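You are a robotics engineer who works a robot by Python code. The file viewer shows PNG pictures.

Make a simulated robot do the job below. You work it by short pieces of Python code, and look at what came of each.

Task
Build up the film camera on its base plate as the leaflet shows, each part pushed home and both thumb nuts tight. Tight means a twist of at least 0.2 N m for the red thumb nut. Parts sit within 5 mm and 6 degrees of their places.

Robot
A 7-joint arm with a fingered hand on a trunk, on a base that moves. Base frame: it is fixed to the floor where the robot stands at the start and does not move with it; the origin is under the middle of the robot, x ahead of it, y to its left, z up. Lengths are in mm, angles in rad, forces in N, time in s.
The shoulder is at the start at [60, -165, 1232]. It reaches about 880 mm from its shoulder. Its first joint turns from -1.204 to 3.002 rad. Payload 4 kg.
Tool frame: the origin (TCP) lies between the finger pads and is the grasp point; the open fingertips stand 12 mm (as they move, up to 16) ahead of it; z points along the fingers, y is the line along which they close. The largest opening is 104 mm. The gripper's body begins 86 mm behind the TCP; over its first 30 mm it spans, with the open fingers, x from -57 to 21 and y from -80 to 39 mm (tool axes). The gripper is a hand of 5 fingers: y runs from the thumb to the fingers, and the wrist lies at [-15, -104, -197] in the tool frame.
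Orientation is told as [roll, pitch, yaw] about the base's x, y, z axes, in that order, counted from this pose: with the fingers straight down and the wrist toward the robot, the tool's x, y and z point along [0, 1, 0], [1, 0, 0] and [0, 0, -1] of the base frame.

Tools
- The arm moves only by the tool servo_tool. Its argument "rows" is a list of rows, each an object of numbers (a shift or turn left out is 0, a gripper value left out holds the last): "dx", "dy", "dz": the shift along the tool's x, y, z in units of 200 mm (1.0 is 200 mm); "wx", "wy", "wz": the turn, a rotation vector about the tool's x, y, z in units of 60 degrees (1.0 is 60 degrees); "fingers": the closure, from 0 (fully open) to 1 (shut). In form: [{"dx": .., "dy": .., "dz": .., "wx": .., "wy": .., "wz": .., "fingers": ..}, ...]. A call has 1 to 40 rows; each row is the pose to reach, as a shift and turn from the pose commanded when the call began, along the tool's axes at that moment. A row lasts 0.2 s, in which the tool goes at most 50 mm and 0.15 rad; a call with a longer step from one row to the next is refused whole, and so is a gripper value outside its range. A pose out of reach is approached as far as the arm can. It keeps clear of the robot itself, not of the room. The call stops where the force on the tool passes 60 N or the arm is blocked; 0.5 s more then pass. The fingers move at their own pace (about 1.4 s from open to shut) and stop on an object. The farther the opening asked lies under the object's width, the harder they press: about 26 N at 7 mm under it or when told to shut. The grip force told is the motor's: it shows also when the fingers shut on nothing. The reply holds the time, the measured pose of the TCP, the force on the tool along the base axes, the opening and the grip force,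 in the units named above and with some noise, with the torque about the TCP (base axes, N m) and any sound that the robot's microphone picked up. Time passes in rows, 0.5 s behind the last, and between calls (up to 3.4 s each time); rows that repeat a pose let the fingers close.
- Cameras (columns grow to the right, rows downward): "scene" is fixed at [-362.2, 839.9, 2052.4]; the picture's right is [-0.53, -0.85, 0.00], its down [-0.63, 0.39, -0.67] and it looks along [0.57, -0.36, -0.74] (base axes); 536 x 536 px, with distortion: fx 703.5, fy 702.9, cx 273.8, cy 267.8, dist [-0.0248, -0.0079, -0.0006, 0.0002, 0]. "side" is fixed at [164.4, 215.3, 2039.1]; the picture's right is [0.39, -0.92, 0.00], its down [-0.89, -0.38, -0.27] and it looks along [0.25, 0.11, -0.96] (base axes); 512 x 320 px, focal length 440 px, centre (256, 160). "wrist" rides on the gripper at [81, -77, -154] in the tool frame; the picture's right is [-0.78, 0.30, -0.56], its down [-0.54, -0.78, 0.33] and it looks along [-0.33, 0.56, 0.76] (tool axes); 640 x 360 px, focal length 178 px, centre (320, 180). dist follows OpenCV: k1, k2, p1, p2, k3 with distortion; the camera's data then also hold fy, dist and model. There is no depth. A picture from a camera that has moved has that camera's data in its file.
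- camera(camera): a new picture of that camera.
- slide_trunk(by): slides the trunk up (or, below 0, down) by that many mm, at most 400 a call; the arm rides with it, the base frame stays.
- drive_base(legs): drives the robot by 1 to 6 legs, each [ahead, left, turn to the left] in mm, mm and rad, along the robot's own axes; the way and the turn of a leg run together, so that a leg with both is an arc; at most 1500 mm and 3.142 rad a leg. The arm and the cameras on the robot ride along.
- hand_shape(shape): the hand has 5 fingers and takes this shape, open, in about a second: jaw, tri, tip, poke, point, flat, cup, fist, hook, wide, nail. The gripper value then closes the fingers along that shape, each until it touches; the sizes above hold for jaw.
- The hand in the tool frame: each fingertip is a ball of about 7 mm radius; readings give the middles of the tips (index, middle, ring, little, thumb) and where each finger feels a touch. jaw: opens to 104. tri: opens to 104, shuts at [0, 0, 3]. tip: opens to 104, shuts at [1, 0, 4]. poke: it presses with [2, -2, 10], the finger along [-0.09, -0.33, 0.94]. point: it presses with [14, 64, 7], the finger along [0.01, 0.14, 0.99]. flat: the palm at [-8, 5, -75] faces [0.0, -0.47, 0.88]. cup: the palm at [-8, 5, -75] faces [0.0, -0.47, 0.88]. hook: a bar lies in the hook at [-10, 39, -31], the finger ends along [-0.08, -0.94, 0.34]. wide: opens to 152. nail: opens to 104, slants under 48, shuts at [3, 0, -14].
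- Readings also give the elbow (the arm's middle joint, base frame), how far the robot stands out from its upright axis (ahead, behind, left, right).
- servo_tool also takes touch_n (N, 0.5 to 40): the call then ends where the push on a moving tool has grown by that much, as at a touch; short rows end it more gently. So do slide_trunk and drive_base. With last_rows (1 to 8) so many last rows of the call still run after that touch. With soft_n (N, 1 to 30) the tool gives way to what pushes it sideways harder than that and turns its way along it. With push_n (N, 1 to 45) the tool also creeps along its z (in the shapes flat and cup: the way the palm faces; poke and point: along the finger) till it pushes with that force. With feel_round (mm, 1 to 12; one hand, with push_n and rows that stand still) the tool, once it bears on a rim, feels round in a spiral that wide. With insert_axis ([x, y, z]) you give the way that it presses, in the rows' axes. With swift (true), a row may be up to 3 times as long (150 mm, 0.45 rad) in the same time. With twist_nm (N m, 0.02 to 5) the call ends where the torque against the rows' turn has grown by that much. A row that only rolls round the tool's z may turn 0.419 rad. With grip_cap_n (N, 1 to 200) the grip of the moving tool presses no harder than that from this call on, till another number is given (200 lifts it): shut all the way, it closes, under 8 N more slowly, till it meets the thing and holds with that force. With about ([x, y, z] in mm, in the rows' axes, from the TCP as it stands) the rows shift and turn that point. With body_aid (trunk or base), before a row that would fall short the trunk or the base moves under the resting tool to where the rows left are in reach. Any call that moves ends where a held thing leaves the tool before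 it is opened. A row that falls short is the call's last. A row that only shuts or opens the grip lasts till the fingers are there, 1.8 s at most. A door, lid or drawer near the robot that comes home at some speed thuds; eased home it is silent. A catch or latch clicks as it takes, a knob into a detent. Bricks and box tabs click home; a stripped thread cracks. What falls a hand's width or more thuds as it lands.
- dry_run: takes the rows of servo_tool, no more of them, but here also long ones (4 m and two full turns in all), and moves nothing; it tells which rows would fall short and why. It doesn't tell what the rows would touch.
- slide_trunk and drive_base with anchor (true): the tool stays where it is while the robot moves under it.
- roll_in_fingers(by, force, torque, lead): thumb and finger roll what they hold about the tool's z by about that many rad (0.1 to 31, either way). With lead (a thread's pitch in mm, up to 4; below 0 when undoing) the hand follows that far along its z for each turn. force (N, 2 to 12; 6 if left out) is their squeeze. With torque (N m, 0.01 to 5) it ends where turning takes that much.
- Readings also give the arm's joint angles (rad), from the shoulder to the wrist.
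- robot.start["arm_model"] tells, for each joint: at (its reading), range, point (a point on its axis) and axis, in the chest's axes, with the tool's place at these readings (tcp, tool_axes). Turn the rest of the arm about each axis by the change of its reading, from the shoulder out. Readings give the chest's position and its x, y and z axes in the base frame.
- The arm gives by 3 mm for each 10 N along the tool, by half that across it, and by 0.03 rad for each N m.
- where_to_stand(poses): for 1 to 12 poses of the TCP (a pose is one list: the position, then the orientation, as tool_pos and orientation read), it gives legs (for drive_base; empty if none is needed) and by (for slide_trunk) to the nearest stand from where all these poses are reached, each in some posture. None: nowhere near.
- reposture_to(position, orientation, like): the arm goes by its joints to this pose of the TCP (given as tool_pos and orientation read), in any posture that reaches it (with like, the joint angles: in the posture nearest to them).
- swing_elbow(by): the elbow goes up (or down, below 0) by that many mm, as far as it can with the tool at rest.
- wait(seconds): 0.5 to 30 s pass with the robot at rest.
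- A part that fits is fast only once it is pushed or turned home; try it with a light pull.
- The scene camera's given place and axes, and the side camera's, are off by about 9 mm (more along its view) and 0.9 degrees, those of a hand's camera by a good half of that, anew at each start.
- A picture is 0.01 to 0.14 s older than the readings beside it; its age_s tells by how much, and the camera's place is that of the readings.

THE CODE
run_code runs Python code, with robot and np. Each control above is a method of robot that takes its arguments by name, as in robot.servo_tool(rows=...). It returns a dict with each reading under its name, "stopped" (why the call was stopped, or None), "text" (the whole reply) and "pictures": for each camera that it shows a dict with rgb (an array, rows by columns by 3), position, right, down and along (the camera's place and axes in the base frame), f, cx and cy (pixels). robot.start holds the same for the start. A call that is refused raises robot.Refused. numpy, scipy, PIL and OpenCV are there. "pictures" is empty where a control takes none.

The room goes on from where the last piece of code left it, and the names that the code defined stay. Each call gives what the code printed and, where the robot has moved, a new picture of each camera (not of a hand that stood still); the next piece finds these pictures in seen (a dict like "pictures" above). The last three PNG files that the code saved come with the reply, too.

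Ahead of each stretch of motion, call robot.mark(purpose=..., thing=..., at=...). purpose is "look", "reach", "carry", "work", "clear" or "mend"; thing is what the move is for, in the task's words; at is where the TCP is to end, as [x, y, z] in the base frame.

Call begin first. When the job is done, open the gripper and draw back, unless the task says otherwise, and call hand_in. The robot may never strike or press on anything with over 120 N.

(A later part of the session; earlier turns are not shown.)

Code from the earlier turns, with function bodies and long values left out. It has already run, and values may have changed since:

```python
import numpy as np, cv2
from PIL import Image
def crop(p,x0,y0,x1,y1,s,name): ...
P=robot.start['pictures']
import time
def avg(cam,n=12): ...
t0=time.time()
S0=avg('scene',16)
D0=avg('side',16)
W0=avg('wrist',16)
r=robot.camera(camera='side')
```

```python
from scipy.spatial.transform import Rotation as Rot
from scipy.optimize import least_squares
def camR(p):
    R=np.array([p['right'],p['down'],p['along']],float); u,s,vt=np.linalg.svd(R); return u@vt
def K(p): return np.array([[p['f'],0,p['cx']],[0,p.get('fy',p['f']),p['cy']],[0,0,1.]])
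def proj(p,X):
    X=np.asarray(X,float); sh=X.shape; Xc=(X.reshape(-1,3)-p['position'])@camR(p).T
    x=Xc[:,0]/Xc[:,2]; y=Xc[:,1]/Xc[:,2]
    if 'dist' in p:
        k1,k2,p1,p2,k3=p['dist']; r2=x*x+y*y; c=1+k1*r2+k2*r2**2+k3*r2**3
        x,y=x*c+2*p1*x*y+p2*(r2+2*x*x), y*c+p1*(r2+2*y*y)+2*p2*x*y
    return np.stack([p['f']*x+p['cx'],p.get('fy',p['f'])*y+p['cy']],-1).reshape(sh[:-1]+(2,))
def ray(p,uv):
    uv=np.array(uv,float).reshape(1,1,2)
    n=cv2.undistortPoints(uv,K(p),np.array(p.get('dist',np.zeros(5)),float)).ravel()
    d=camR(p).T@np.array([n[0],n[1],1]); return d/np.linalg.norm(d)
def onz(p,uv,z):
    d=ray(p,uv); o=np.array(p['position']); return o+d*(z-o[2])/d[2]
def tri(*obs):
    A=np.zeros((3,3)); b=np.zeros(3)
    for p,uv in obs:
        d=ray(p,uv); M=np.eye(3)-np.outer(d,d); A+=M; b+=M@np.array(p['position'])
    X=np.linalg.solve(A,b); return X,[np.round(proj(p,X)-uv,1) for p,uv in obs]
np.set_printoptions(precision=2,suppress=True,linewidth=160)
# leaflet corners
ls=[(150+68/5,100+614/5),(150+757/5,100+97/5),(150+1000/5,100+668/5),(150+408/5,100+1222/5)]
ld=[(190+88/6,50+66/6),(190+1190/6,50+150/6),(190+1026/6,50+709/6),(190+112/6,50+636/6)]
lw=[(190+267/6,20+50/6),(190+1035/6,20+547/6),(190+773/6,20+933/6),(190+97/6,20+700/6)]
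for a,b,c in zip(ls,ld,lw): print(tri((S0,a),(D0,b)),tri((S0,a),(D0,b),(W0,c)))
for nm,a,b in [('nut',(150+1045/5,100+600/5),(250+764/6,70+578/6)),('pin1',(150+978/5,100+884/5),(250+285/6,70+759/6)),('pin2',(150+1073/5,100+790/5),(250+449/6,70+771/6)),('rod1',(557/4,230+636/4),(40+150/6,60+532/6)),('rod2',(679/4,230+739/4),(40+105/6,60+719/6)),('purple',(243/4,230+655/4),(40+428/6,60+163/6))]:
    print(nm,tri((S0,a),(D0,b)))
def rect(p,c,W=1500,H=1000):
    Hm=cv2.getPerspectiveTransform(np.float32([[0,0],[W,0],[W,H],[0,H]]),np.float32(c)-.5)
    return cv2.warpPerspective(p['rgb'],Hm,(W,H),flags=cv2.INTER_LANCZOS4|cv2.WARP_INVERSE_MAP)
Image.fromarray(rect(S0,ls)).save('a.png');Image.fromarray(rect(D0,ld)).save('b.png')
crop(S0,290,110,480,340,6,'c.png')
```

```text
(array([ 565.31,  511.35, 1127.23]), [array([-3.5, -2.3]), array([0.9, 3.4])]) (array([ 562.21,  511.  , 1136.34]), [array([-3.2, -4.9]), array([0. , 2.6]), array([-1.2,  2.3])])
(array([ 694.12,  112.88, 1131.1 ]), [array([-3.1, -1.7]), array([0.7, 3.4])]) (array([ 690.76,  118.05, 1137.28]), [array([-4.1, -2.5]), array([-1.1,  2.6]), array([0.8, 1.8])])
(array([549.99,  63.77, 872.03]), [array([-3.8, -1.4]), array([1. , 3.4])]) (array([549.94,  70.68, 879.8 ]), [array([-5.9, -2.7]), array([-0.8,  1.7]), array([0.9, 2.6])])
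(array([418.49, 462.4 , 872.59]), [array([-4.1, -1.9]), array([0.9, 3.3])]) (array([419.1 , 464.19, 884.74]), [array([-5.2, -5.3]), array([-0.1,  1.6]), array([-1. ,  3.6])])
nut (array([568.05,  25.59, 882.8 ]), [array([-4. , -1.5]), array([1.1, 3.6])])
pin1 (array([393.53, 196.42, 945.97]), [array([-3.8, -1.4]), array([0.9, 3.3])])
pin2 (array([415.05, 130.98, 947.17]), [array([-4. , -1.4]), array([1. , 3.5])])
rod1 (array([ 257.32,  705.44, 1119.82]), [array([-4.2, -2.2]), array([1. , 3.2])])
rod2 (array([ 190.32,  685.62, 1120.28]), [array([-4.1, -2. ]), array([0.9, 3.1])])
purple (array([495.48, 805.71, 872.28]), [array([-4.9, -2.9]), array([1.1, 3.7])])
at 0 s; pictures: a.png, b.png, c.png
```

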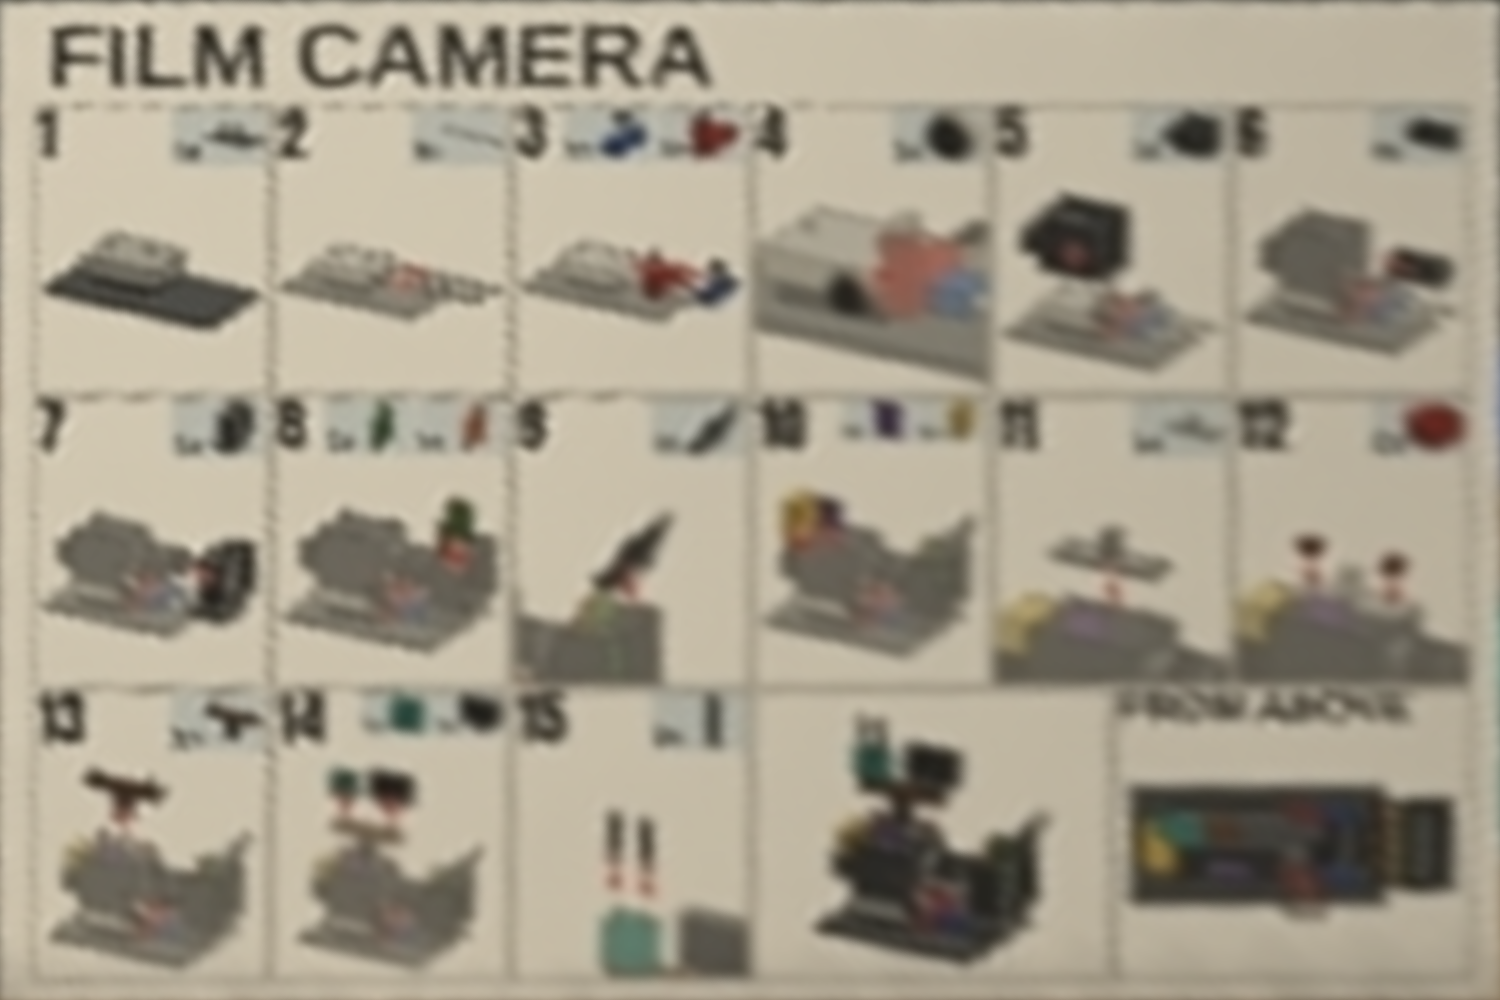

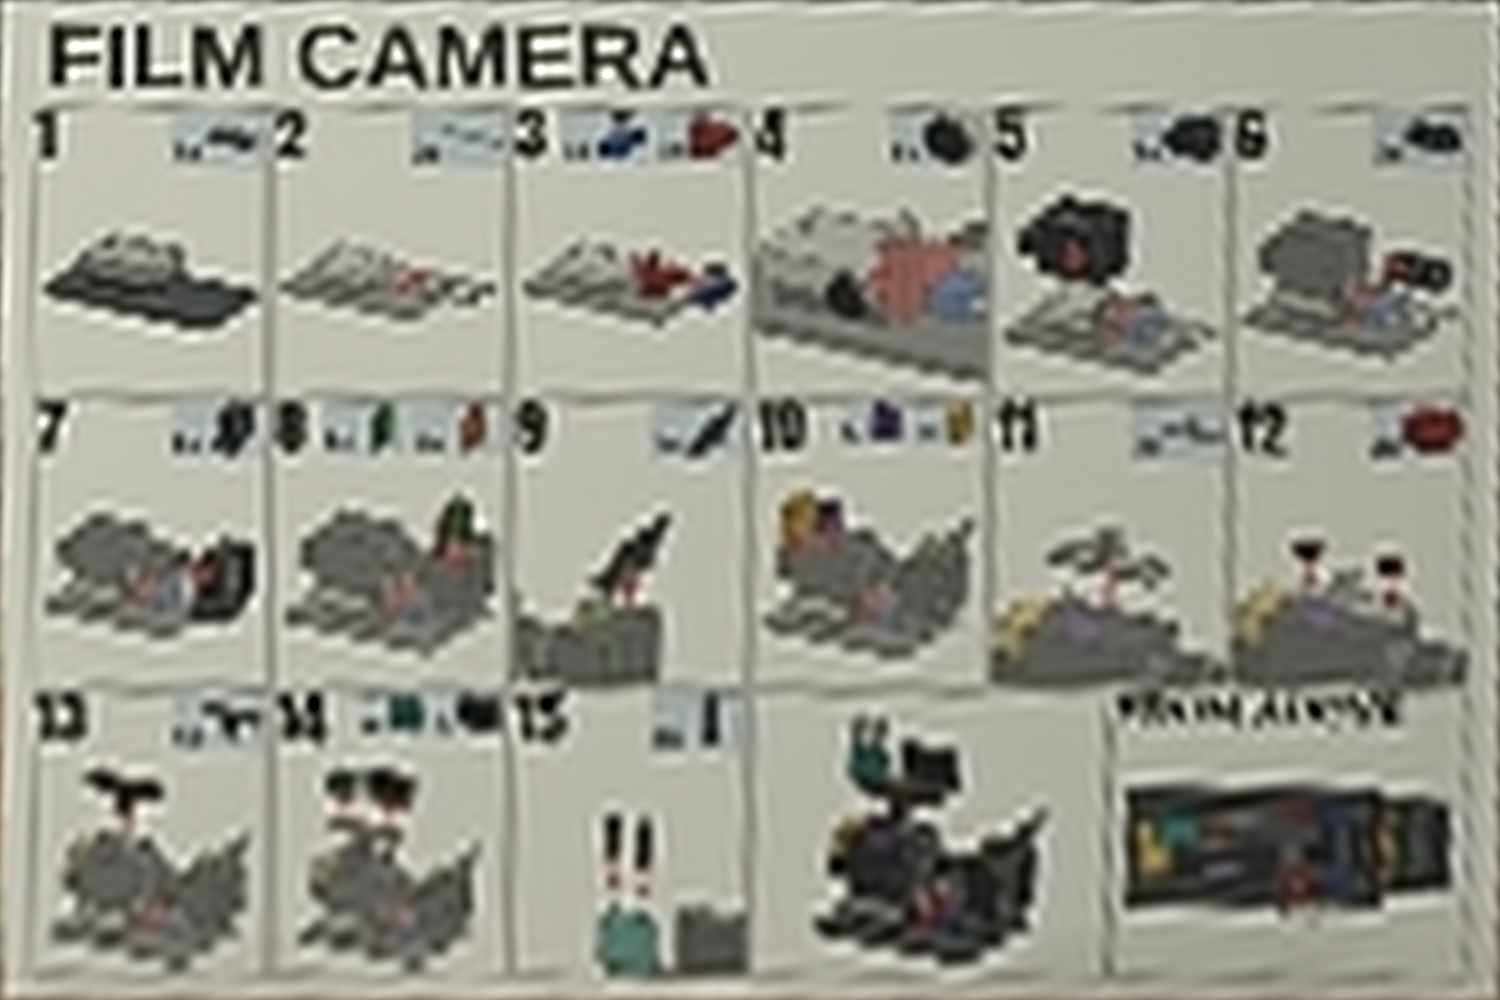

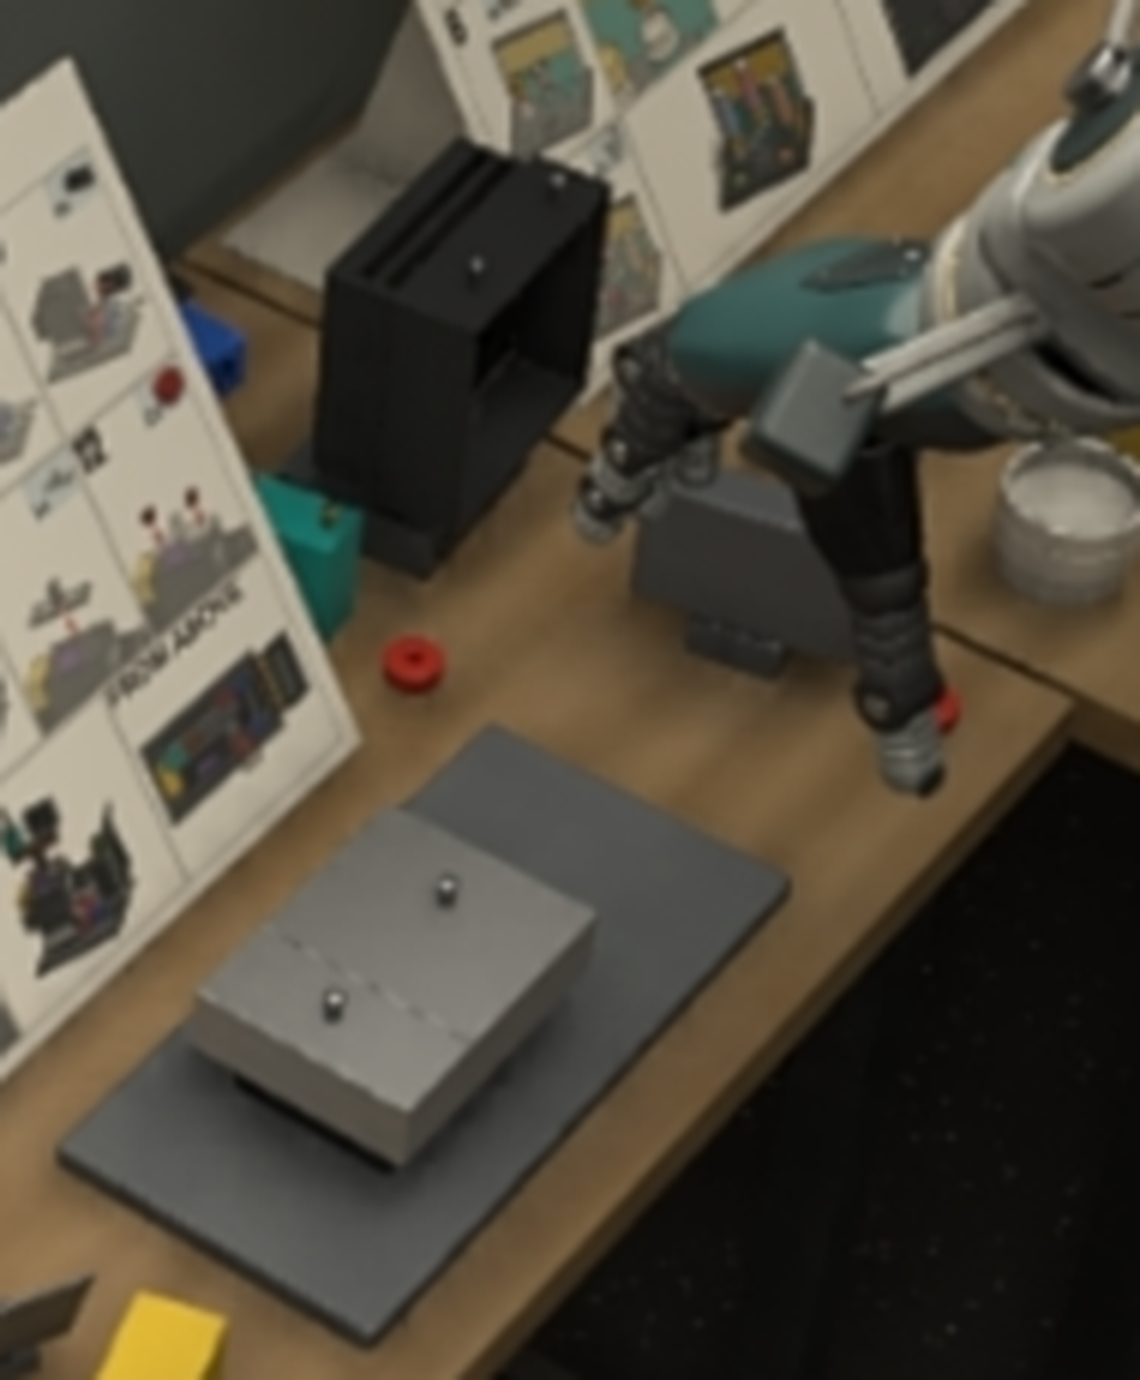

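```python
lib=r'''
import numpy as np, cv2, pickle, time
from PIL import Image, ImageDraw
from scipy.spatial.transform import Rotation as Rot
from scipy.optimize import least_squares
from scipy.ndimage import map_coordinates, gaussian_filter
np.set_printoptions(precision=2,suppress=True,linewidth=170)
A=lambda *a: np.array(a,float)
def T4(R=None,p=None):
    T=np.eye(4)
    if R is not None: T[:3,:3]=R
    if p is not None: T[:3,3]=p
    return T
def rv(v): return cv2.Rodrigues(np.array(v,float))[0]
def lg(R): return Rot.from_matrix(R[:3,:3]).as_rotvec()
Rx=lambda d: rv([np.radians(d),0,0]); Ry=lambda d: rv([0,np.radians(d),0]); Rz=lambda d: rv([0,0,np.radians(d)])
def Tr(x,y,z): return T4(None,(x,y,z))
def inv(T): return T4(T[:3,:3].T,-T[:3,:3].T@T[:3,3])
def ap(T,X): return np.asarray(X,float)@T[:3,:3].T+T[:3,3]
def unit(v): v=np.array(v,float); return v/np.linalg.norm(v)
R0=np.array([[0,1,0],[1,0,0],[0,0,-1.]])
def ori2R(o): return Rot.from_euler('xyz',o).as_matrix()@R0
def R2ori(R): return Rot.from_matrix(R[:3,:3]@R0.T).as_euler('xyz')
def poseof(r): return T4(ori2R(r['orientation']),r['tool_pos'])
def orth(R):
    u,s,vt=np.linalg.svd(R); return u@vt
def camT(p): return T4(orth(np.array([p['right'],p['down'],p['along']],float).T),p['position'])
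def d6(P,n): return T4(rv(np.radians([P.get(n+'.rx',0),P.get(n+'.ry',0),P.get(n+'.rz',0)])),[P.get(n+'.x',0),P.get(n+'.y',0),P.get(n+'.z',0)])
def six(n): return [n+'.'+k for k in('x','y','z','rx','ry','rz')]
def three(n): return [n+'.'+k for k in('x','y','rz')]
def set6(P,n,T):
    for k,v in zip(six(n),list(T[:3,3])+list(np.degrees(lg(T)))): P[k]=float(v)
# ---- views
def vT(v,Q=None):
    Q=P if Q is None else Q
    if v['cam']=='wrist': return vtool(v,Q)@HE0@d6(Q,'wrist')
    return v['T']@d6(Q,v['cam'])
def vtool(v,Q=None):
    Q=P if Q is None else Q
    return v['tool']@d6(Q,'t'+v['id'])
def projT(v,T,X,Q=None):
    Q=P if Q is None else Q
    X=np.asarray(X,float); sh=X.shape; Xc=(X.reshape(-1,3)-T[:3,3])@T[:3,:3]
    z=np.maximum(Xc[:,2],1e-3); x=Xc[:,0]/z; y=Xc[:,1]/z
    if v.get('dist') is not None:
        k1,k2,p1,p2,k3=v['dist']; r2=np.minimum(x*x+y*y,1.5); c=1+k1*r2+k2*r2**2+k3*r2**3
        x,y=x*c+2*p1*x*y+p2*(r2+2*x*x), y*c+p1*(r2+2*y*y)+2*p2*x*y
    s=1+Q.get(v['cam']+'.f',0)/100
    return np.stack([s*v['f']*x+v['cx'],s*v['fy']*y+v['cy']],-1).reshape(sh[:-1]+(2,))
def proj(v,X,Q=None): return projT(v,vT(v,Q),X,Q)
def rays(v,uv):
    uv=np.array(uv,float); sh=uv.shape; s=1+P.get(v['cam']+'.f',0)/100
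    Km=np.array([[s*v['f'],0,v['cx']],[0,s*v['fy'],v['cy']],[0,0,1.]])
    n=cv2.undistortPoints(uv.reshape(-1,1,2),Km,np.zeros(5) if v.get('dist') is None else np.array(v['dist'],float)).reshape(-1,2)
    T=vT(v); d=np.c_[n,np.ones(len(n))]@T[:3,:3].T; d/=np.linalg.norm(d,axis=1)[:,None]
    return T[:3,3],d.reshape(sh[:-1]+(3,))
def onplane(v,uv,F=None,ax=2,val=0):
    F=TF() if F is None else F
    o,d=rays(v,uv); o=ap(inv(F),o); d=d@F[:3,:3]
    return o+d*((val-o[ax])/d[...,ax])[...,None]
def tri(*obs,F=None):
    F=TF() if F is None else F
    M=np.zeros((3,3)); b=np.zeros(3)
    for v,uv in obs:
        o,d=rays(v,uv); m=np.eye(3)-np.outer(d,d); M+=m; b+=m@o
    X=np.linalg.solve(M,b)
    r=least_squares(lambda X: np.concatenate([proj(v,X)-uv for v,uv in obs]),X)
    return ap(inv(F),r.x),np.round(r.fun,1)
def TF(Q=None):
    Q=P if Q is None else Q
    return d6(Q,'tab')
# ---- primitives: (kind,T,dims,flags)
def box(x0,x1,y0,y1,z0,z1,T=None,f=''):
    M=Tr((x0+x1)/2,(y0+y1)/2,(z0+z1)/2)
    return ('box',M if T is None else T@M,np.abs(A(x1-x0,y1-y0,z1-z0))/2,f)
AXR={'z':np.eye(3),'x':Ry(90),'y':Rx(-90)}
def cyl(ax,c1,c2,a0,a1,r,T=None,f=''):
    m=(a0+a1)/2; c={'z':(c1,c2,m),'x':(m,c1,c2),'y':(c1,m,c2)}[ax]; M=T4(AXR[ax],c)
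    return ('cyl',M if T is None else T@M,A(r,r,abs(a1-a0)/2),f)
def hit(pr,o,d):
    k,T,h,f=pr; ol=(o-T[:3,3])@T[:3,:3]; dl=d@T[:3,:3]; dl=np.where(np.abs(dl)<1e-9,1e-9,dl)
    t1=(-h-ol)/dl; t2=(h-ol)/dl; lo=np.minimum(t1,t2); hi=np.maximum(t1,t2)
    if k=='box': a=lo.max(-1); b=hi.min(-1)
    else:
        aa=dl[...,0]**2+dl[...,1]**2; bb=ol[...,0]*dl[...,0]+ol[...,1]*dl[...,1]; cc=ol[...,0]**2+ol[...,1]**2-h[0]**2
        D=bb*bb-aa*cc; s=np.sqrt(np.maximum(D,0)); a=np.maximum((-bb-s)/aa,lo[...,2]); b=np.where(D>0,np.minimum((-bb+s)/aa,hi[...,2]),-1e9)
    return np.where((b>a)&(b>0),a,np.inf),b
def caphit(caps,o,X,m=0):
    d=X-o; L=np.linalg.norm(d,axis=1); d=d/L[:,None]; out=np.zeros(len(X),bool)
    for a,b,ra,rb in caps:
        n=max(2,int(np.linalg.norm(b-a)/(0.5*min(ra,rb)))+1); s=np.linspace(0,1,n); C=a+(b-a)*s[:,None]-o; r=ra+(rb-ra)*s+m
        t=d@C.T; d2=(C*C).sum(1)[None]-t*t
        out|=((d2<r*r)&(t>0)&(t<L[:,None]+0.3*r)).any(1)
    return out
def objT(v,name,Q=None):
    Q=P if Q is None else Q
    key=v['state'][name] if isinstance(v,dict) and 'state' in v else v[name]
    return keyT(key,Q,v)
def keyT(key,Q=None,v=None):
    Q=P if Q is None else Q
    par=PAR.get(key,'tab')
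    if par=='tool': B=vtool(v,Q)
    elif par=='tab': B=TF(Q)
    elif par.startswith('@'): B=objT(v if v is not None else STATE,par[1:],Q)
    else: B=keyT(par,Q,v)
    return B@d6(Q,key)@PRE.get(key,np.eye(4))
def wprims(v,name,Q=None):
    Q=P if Q is None else Q
    T=objT(v,name,Q); return [(k,T@M,h,f) for k,M,h,f in MOD[name](Q)]
def samples(v,name,sp=2.5,occ=None,hand=True):
    Tc=vT(v); o=Tc[:3,3]; H,W=v['img'].shape[:2]; I=[];N=[];D=[];E=[]; prs=wprims(v,name); eid=0
    for i,(k,T,h,f) in enumerate(prs):
        if 'n' in f: continue
        ol=(o-T[:3,3])@T[:3,:3]; sc=v['f']/max(np.linalg.norm(ol)*0.75,40); segs=[]
        if k=='box':
            for a in range(3):
                b,c=(a+1)%3,(a+2)%3
                for sb in(-1,1):
                    for sg in(-1,1):
                        if ol[b]*sb<h[b] and ol[c]*sg<h[c] and 'h' not in f: continue
                        n=int(np.clip(2*h[a]*sc/sp,1,80)); q=np.zeros((n,3)); q[:,a]=(np.arange(n)+.5)/n*2-1; q[:,b]=sb; q[:,c]=sg; t=np.zeros((n,3)); t[:,a]=1; segs.append((q,t))
        else:
            n=int(np.clip(6.28*h[0]*sc/sp,10,120)); th=np.arange(n)/n*2*np.pi
            for s in(-1,1):
                q=np.c_[np.cos(th),np.sin(th),np.full(n,s)]; t=np.c_[-np.sin(th),np.cos(th),np.zeros(n)]
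                m=(ol[2]*s>h[2])|(q[:,:2]@ol[:2]>h[0])|('h' in f); segs.append((q[m],t[m]))
            rr=np.hypot(*ol[:2])
            if rr>h[0] and 'h' not in f:
                for s in(-1,1):
                    th=np.arctan2(ol[1],ol[0])+s*np.arccos(h[0]/rr); n=int(np.clip(2*h[2]*sc/sp,1,80))
                    segs.append((np.c_[np.full(n,np.cos(th)),np.full(n,np.sin(th)),(np.arange(n)+.5)/n*2-1],np.tile([0,0,1.],(n,1))))
        for q,t in segs: I+= [i]*len(q); N.append(q); D.append(t); E+=[eid]*len(q); eid+=1
    if not I: return None
    I=np.array(I);N=np.vstack(N);D=np.vstack(D);E=np.array(E)
    X=sX(prs,I,N); Rs=np.array([p[1][:3,:3] for p in prs]); Dw=np.einsum('nij,nj->ni',Rs[I],D)
    uv=projT(v,Tc,X); ok=((X-o)@Tc[:3,2]>15)&(uv[:,0]>3)&(uv[:,0]<W-3)&(uv[:,1]>3)&(uv[:,1]<H-3)
    I,N,E,X,Dw,uv=[a[ok] for a in(I,N,E,X,Dw,uv)]
    if len(I)==0: return None
    d=X-o; L=np.linalg.norm(d,axis=1); d/=L[:,None]; ok=np.ones(len(I),bool)
    if occ is None: occ=[p for n in v['state'] if n in MOD for p in wprims(v,n)]
    for pr in occ:
        if 'h' in pr[3]: continue
        a,b=hit((pr[0],pr[1],np.maximum(pr[2]-0.15,0.01),''),o,d); ok&=~(a<L-0.3)
    if hand and v.get('caps') is not None: ok&=~caphit(v['caps'],o,X,2 if v['cam']=='wrist' else 4)
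    if v.get('mask') is not None: ok&=~v['mask'][uv[:,1].astype(int),uv[:,0].astype(int)]
    t=projT(v,Tc,X+0.1*Dw)-uv; tn=np.linalg.norm(t,axis=1); ok&=tn>1e-4; t/=np.maximum(tn,1e-9)[:,None]
    if not ok.any(): return None
    return dict(I=I[ok],N=N[ok],E=E[ok],uv=uv[ok],n=np.c_[-t[:,1],t[:,0]][ok],name=name,v=v,fl=np.array(['s' in prs[i][3] for i in I[ok]]))
def sX(prs,I,N):
    Ts=np.array([p[1] for p in prs]); hs=np.array([p[2] for p in prs])
    return np.einsum('nij,nj->ni',Ts[I,:3,:3],N*hs[I])+Ts[I,:3,3]
def snap(s,R=3,thr=3.0):
    v=s['v']
    if 'sm' not in v: v['sm']=gaussian_filter(v['img'].astype(np.float32),(0.5,0.5,0))
    ts=np.arange(-R-1,R+1.01,0.25); t=np.c_[s['n'][:,1],-s['n'][:,0]]; pr=0
    for w in(-0.8,0,0.8):
        q=s['uv'][:,None]+w*t[:,None]+ts[None,:,None]*s['n'][:,None]-0.5
        pr=pr+cv2.remap(v['sm'],q[...,0].astype(np.float32),q[...,1].astype(np.float32),cv2.INTER_CUBIC,borderMode=cv2.BORDER_REPLICATE)/3
    g=np.linalg.norm(pr[:,4:]-pr[:,:-4],axis=-1)/1.732; tt=ts[2:-2]
    pk=np.zeros_like(g,bool); pk[:,1:-1]=(g[:,1:-1]>=g[:,:-2])&(g[:,1:-1]>g[:,2:])
    sc=np.where(pk&(g>thr)&(np.abs(tt)<=R),np.sqrt(g)*np.exp(-0.5*(tt/(0.6*R))**2),0); j=np.clip(sc.argmax(1),1,len(tt)-2); i=np.arange(len(j))
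    a,b,c=g[i,j-1],g[i,j],g[i,j+1]; off=tt[j]+0.25*np.clip(0.5*(a-c)/np.minimum(a-2*b+c,-1e-6),-1,1)
    s['off']=off; s['g']=b; w=np.where(sc.max(1)>0,np.minimum(1,b/10),0)
    dd=s['uv'][None]-s['uv'][:,None]; dn=np.abs((dd*s['n'][:,None]).sum(-1)); dt=np.abs((dd*t[:,None]).sum(-1))
    near=((dn<2.2)&(dn>0.3)&(dt<1.5)&(s['E'][None]!=s['E'][:,None])).any(1)
    s['w']=w*np.where(near,0.35,1)*np.where(s['fl'],0.3,1)
    return s
class Rec(dict):
    def __init__(s,d): super().__init__(d); s.used=set()
    def get(s,k,df=None): s.used.add(k); return dict.get(s,k,df)
    def __getitem__(s,k): s.used.add(k); return dict.__getitem__(s,k)
def fit(pairs,free,pts=(),prior={},Rs=(4,3,2,1.5),thr=3.0,sp=2.5,verbose=True,sig=0.6):
    "pairs: [(view,[names])]; pts: [(view,objname or None,local xyz or fn(Q),uv,sigma)]; prior {name:(mean,sd)}"
    free=list(dict.fromkeys(free)); x00=np.array([P.get(k,0.) for k in free]); ix={k:i for i,k in enumerate(free)}
    for k in free: P.setdefault(k,0.)
    pm=np.array([prior[k][0] if k in prior else x00[i] for i,k in enumerate(free)]); ps=np.array([prior[k][1] if k in prior else 10. for k in free])
    for R in Rs:
        terms=[]; SS=[]
        for v,names in pairs:
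            occ=[p for n in v['state'] if n in MOD for p in wprims(v,n)]
            for n in names:
                s=samples(v,n,sp,occ)
                if s is None: continue
                snap(s,R,thr); SS.append(s); m=s['w']>0
                if m.sum()<2: continue
                def fn(Q,v=v,n=n,I=s['I'][m],N=s['N'][m],nn=s['n'][m],tg=(s['uv']+s['n']*s['off'][:,None])[m]): return ((proj(v,sX(wprims(v,n,Q),I,N),Q)-tg)*nn).sum(1)
                terms.append((fn,s['w'][m]/sig,max(0.35,R*0.25)))
        for v,n,X,uv,sg in pts:
            def fn(Q,v=v,n=n,X=X,uv=uv):
                x=X(Q) if callable(X) else X
                return proj(v,ap(objT(v,n,Q) if n else TF(Q),x),Q)-uv
            terms.append((fn,np.full(2,1/sg),1e3 if R>2 else 4*sg))
        for it in range(2):
            x=np.array([P[k] for k in free]); Js=[];rs=[];ws=[];cs=[]
            for fn,w,c in terms:
                Q=Rec(P); r=fn(Q); J=np.zeros((len(r),len(free))); used=[k for k in Q.used if k in ix]
                for k in used:
                    P[k]+=0.01; J[:,ix[k]]=(fn(P)-r)/0.01; P[k]-=0.01
                Js.append(J); rs.append(r); ws.append(w); cs.append(np.full(len(r),c))
            if not Js: print('no data'); return
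            J=np.vstack(Js); r=np.concatenate(rs); w=np.concatenate(ws); c=np.concatenate(cs); dx=np.zeros(len(free))
            for k in range(8):
                e=r+J@dx; ww=w*w/(1+(e/c)**2) if k else w*w
                Hh=J.T@(J*ww[:,None])+np.diag(1/ps**2); dx=-np.linalg.solve(Hh,J.T@(ww*r)+(x-pm)/ps**2)
            for k,a in zip(free,x+dx): P[k]=float(a)
    sd=np.sqrt(np.diag(np.linalg.inv(Hh))); fit.sd=dict(zip(free,sd)); fit.SS=SS
    if verbose:
        print('n',len(r),'med|e| %.2f'%np.median(np.abs(r+J@dx)),' '.join('%s=%.2f(%.2f)'%(k,P[k],s) for k,s in zip(free,sd) if verbose is True or any(k.startswith(a) for a in verbose)))
def show(v,roi=None,s=None,names=(),pts=(),gam=1.0,size=900,caps=False,grid=True,col=(0,255,0),hand=True):
    H,W=v['img'].shape[:2]
    if roi is None: roi=(0,0,W,H)
    if isinstance(roi,str) or isinstance(roi[0],str):
        X=np.vstack([ap(T,np.array([[a,b,c] for a in(-1,1) for b in(-1,1) for c in(-1,1)])*h) for n in([roi] if isinstance(roi,str) else roi) for k,T,h,f in wprims(v,n)])
        uv=proj(v,X); roi=(*(uv.min(0)-8),*(uv.max(0)+8))
    x0,y0,x1,y1=[int(round(a)) for a in roi]; x0=min(max(x0,0),W-8);y0=min(max(y0,0),H-8);x1=max(min(x1,W),x0+8);y1=max(min(y1,H),y0+8)
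    if s is None: s=max(1,min(14,int(size/max(x1-x0,y1-y0))))
    im=(np.clip(v['img'].astype(np.float32)/255,0,1)**gam*255)[y0:y1,x0:x1]
    im=np.clip(cv2.resize(im,None,fx=s,fy=s,interpolation=cv2.INTER_CUBIC),0,255).astype(np.uint8)
    for n in names:
        q=samples(v,n,max(0.5,5/s),hand=hand)
        if q is not None:
            for p in (q['uv']-(x0,y0))*s: cv2.circle(im,(int(p[0]*16-8),int(p[1]*16-8)),12,col,-1,cv2.LINE_AA,4)
    for X in pts:
        p=((proj(v,X) if len(X)==3 else np.array(X))-(x0,y0))*s; cv2.drawMarker(im,(int(p[0]),int(p[1])),(255,0,255),cv2.MARKER_CROSS,9,1)
    if caps:
        Tc=vT(v)
        for a,b,ra,rb in v['caps']:
            for t in(0,.5,1):
                X=a+(b-a)*t; z=(X-Tc[:3,3])@Tc[:3,2]
                if z>20:
                    p=(proj(v,X)-(x0,y0))*s; cv2.circle(im,(int(p[0]),int(p[1])),int((ra+(rb-ra)*t)*v['f']/z*s),(255,255,0),1)
    if grid:
        st=10 if s>=5 else 20 if s>=3 else 50
        for x in range(-(-x0//st)*st,x1,st): cv2.line(im,((x-x0)*s,0),((x-x0)*s,6),(255,255,0),1); cv2.putText(im,str(x),((x-x0)*s+2,14),0,0.35,(255,255,0),1,cv2.LINE_AA)
        for y in range(-(-y0//st)*st,y1,st): cv2.line(im,(0,(y-y0)*s),(6,(y-y0)*s),(255,255,0),1); cv2.putText(im,str(y),(8,(y-y0)*s+4),0,0.35,(255,255,0),1,cv2.LINE_AA)
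    show.last=(x0,y0,s)
    return im
def save(name,*ims,cols=None):
    cols=cols or len(ims); rows=[]
    for i in range(0,len(ims),cols):
        r=ims[i:i+cols]; h=max(a.shape[0] for a in r); rows.append(np.hstack([np.pad(a,((0,h-a.shape[0]),(0,4),(0,0))) for a in r]))
    w=max(a.shape[1] for a in rows); Image.fromarray(np.vstack([np.pad(a,((0,4),(0,w-a.shape[1]),(0,0))) for a in rows])).save(name)
def ortho(v,F,x0,x1,y0,y1,s=3,gam=1.0,st=20,raw=False):
    "picture of the plane z=0 of frame F; x right, y up"
    xs=x0+(np.arange(int((x1-x0)*s))+.5)/s; ys=y1-(np.arange(int((y1-y0)*s))+.5)/s
    X=np.stack(np.broadcast_arrays(xs[None],ys[:,None],0.),-1); uv=(proj(v,ap(F,X))-0.5).astype(np.float32)
    im=cv2.remap(v['img'].astype(np.float32),uv[...,0],uv[...,1],cv2.INTER_CUBIC)
    if raw: return im
    im=(np.clip(im/255,0,1)**gam*255).astype(np.uint8)
    if st:
        for x in range(int(np.ceil(x0/st))*st,int(x1)+1,st): cv2.line(im,(int((x-x0)*s),0),(int((x-x0)*s),6),(255,255,0),1); cv2.putText(im,str(x),(int((x-x0)*s)+2,14),0,0.35,(255,255,0),1,cv2.LINE_AA)
        for y in range(int(np.ceil(y0/st))*st,int(y1)+1,st): cv2.line(im,(0,int((y1-y)*s)),(6,int((y1-y)*s)),(255,255,0),1); cv2.putText(im,str(y),(8,int((y1-y)*s)+4),0,0.35,(255,255,0),1,cv2.LINE_AA)
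    return im
# ---- arm model
def chestT(r): return T4(orth(np.array(r['chest axes']).T),r['chest position'])
def fk(q):
    T=np.eye(4); pts=[]; axs=[]
    for i in range(7):
        p=np.array(AM['point'][i]); a=unit(AM['axis'][i]); pts.append(ap(T,p)); axs.append(T[:3,:3]@a)
        R=rv(a*(q[i]-AM['at'][i])); T=T@T4(R,p-R@p)
    return T@T4(orth(np.array(AM['tool_axes']).T),AM['tcp']),np.array(pts),np.array(axs)
def handcaps(tips):
    tips=np.array(tips,float); c=[(A(-15,-104,-197),A(-15,-70,-152),46,44),(A(0,-55,-135),A(4,14,-98),26,18),(A(-33,-55,-135),A(-40,14,-100),26,18),(A(-15,-55,-135),A(-18,16,-98),28,19)]
    for t,k in zip(tips[:4],[A(10,20,-86),A(-10,22,-85),A(-29,20,-88),A(-47,14,-93)]):
        d=t-k; L=np.linalg.norm(d); n=unit(np.cross(d,[1,0,0])); h=np.sqrt(max(51**2-(L/2)**2,25))*0.75; m=k+d*0.5+n*h
        c+=[(k,m,11,10),(m,t,10,7.5)]
    t=tips[4]; k=A(0,-48,-112); d=t-k; n=-unit(np.cross(d,[1,0,0])); m=k+d*0.6+n*6
    c+=[(k,m,19,12),(m,t,12,7.5)]
    return c
CAMCAPS=[(A(85,-84,-163),A(86,-85,-164),26,26),(A(85,-84,-163),A(20,-110,-195),12,12)]
def robocaps(r,tool,cam=True):
    c=handcaps(r['fingertips'])+(CAMCAPS if cam else []); c=[(ap(tool,a),ap(tool,b),x,y) for a,b,x,y in c]
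    if cam:
        _,p,_=fk(r['joint angles']); p=ap(chestT(r),p); c+=[(p[1],p[3],65,58),(p[3],p[5],55,48)]
    return c
def grab(vid,n=8,cams=('wrist','scene','side')):
    "still pictures, averaged"
    out=[]; tool=None
    for cam in cams:
        ps=[robot.camera(camera=cam)['pictures'][cam] for i in range(n if cam=='wrist' else 2)]; p=ps[-1]
        v=dict(id=vid,cam=cam,img=np.mean([a['rgb'] for a in ps],0).astype(np.float16),f=p['f'],fy=p.get('fy',p['f']),cx=p['cx'],cy=p['cy'],dist=p.get('dist'),state=dict(STATE),r={k:a for k,a in LAST['r'].items() if k not in('pictures','arm_model')})
        Ts=np.array([camT(a) for a in ps]); v['T']=T4(orth(Ts[:,:3,:3].mean(0)),Ts[:,:3,3].mean(0)); v['psd']=Ts[:,:3,3].std(0)
        if cam=='wrist': tool=v['T']@inv(HE0)
        v['tool']=tool if tool is not None else poseof(LAST['r']); v['caps']=robocaps(LAST['r'],v['tool'],cam!='wrist')
        V[cam[:2]+vid]=v; out.append(v)
    if tool is not None: LAST['T']=tool
    return out
'''
open('lib.py','w').write(lib)
P={};PAR={};PRE={};MOD={};STATE={};V={};LAST={'r':robot.start}; AM=robot.start['arm_model']
exec(lib)
ps=[robot.camera(camera='wrist') for i in range(6)]
print(ps[0].keys())
for r in ps: p=r['pictures']['wrist']; print(p['position'],np.round(p['right'],4).tolist())
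print(inv(poseof(robot.start))@camT(robot.start['pictures']['wrist']))
r=robot.dry_run(rows=[{'dz':0.5},{'dz':1,'dx':3}]); print(r)
import os; print(os.cpu_count())
```

```text
dict_keys(['stopped', 'text', 'taken', 'pictures'])
[ 134.1  311.6 1440.1] [0.2974, -0.7759, 0.5564]
[ 134.1  311.6 1440.1] [0.2974, -0.7759, 0.5564]
[ 134.1  311.6 1440.1] [0.2974, -0.7759, 0.5564]
[ 134.1  311.6 1440.1] [0.2974, -0.7759, 0.5564]
[ 134.1  311.6 1440.1] [0.2974, -0.7759, 0.5564]
[ 134.1  311.6 1440.1] [0.2974, -0.7759, 0.5564]
[[  -0.78   -0.54   -0.33   80.6 ]
 [   0.3    -0.78    0.56  -77.71]
 [  -0.56    0.33    0.76 -154.64]
 [   0.      0.      0.      1.  ]]
{'stopped': None, 'text': "would fall short: row 2 (row 2: the arm would meet the robot's body; short by 582.0 mm and 0.0 rad; no clear posture reaches the last pose from here; it does with the base 0.0 mm ahead and 600.0 to the left and the trunk moved by -150.0; with body_aid the robot looks for a place from which the rows are in reach)\nfingertips at the last pose, as now bent (base frame): [[268.0, 837.0, 1083.0], [269.0, 820.0, 1082.0], [269.0, 803.0, 1086.0], [267.0, 788.0, 1105.0], [151.0, 831.0, 1084.0]]", 'would fall short': "row 2 (row 2: the arm would meet the robot's body; short by 582.0 mm and 0.0 rad; no clear posture reaches the last pose from here; it does with the base 0.0 mm ahead and 600.0 to the left and the trunk moved by -150.0; with body_aid the robot looks for a place from which the rows are in reach)", 'fingertips at the last pose, as now bent (base frame)': [[268.0, 837.0, 1083.0], [269.0, 820.0, 1082.0], [269.0, 803.0, 1086.0], [267.0, 788.0, 1105.0], [151.0, 831.0, 1084.0]], 'pictures': {}}
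2
at 0 s; pictures: scene, wrist, side
```

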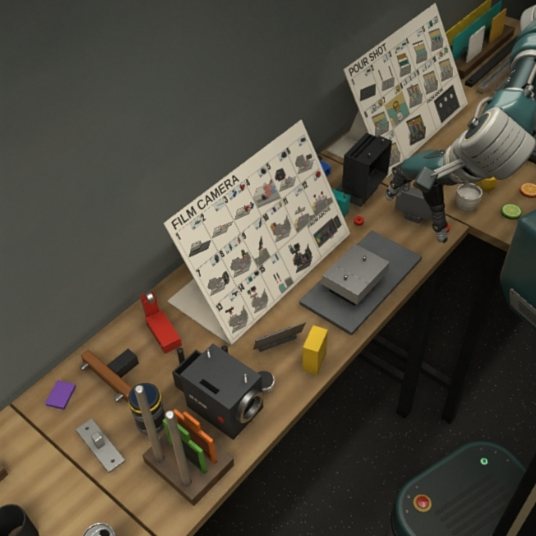

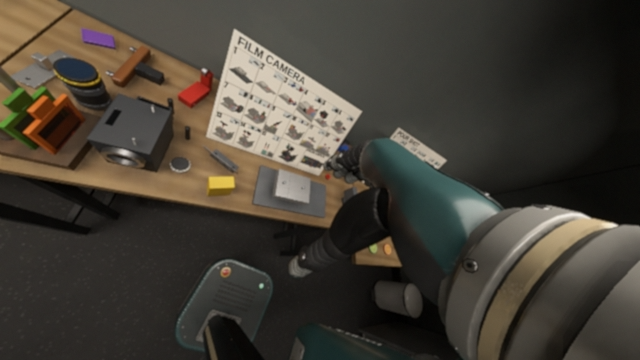

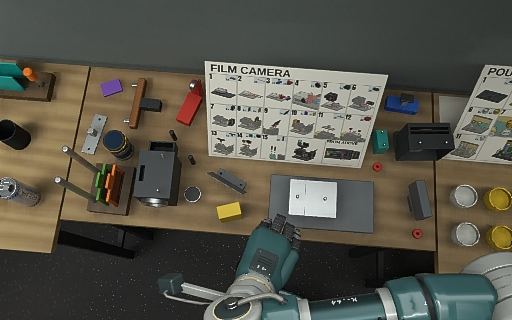

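```python
HE0=inv(poseof(robot.start))@camT(robot.start['pictures']['wrist']); HE0[:3,3]=[80.8,-77.4,-154.4]
w0,s0,d0=grab('0',24)
print(LAST['T'][:3,3],R2ori(LAST['T']))
P.update({'tab.x':415,'tab.y':155,'tab.z':875,'tab.rz':-71.7})
save('a.png',show(w0,(0,15,200,200),6,gam=0.8))
save('b.png',show(w0,(195,130,365,235),7,gam=0.8))
save('c.png',show(w0,caps=True,s=1),show(s0,(330,0,536,280),2,caps=True),show(d0,(130,190,512,320),2,caps=True),cols=2)
```

```text
[ 211.19  230.8  1285.55] [-0.  0.  0.]
at 0 s; pictures: a.png, b.png, c.png
```

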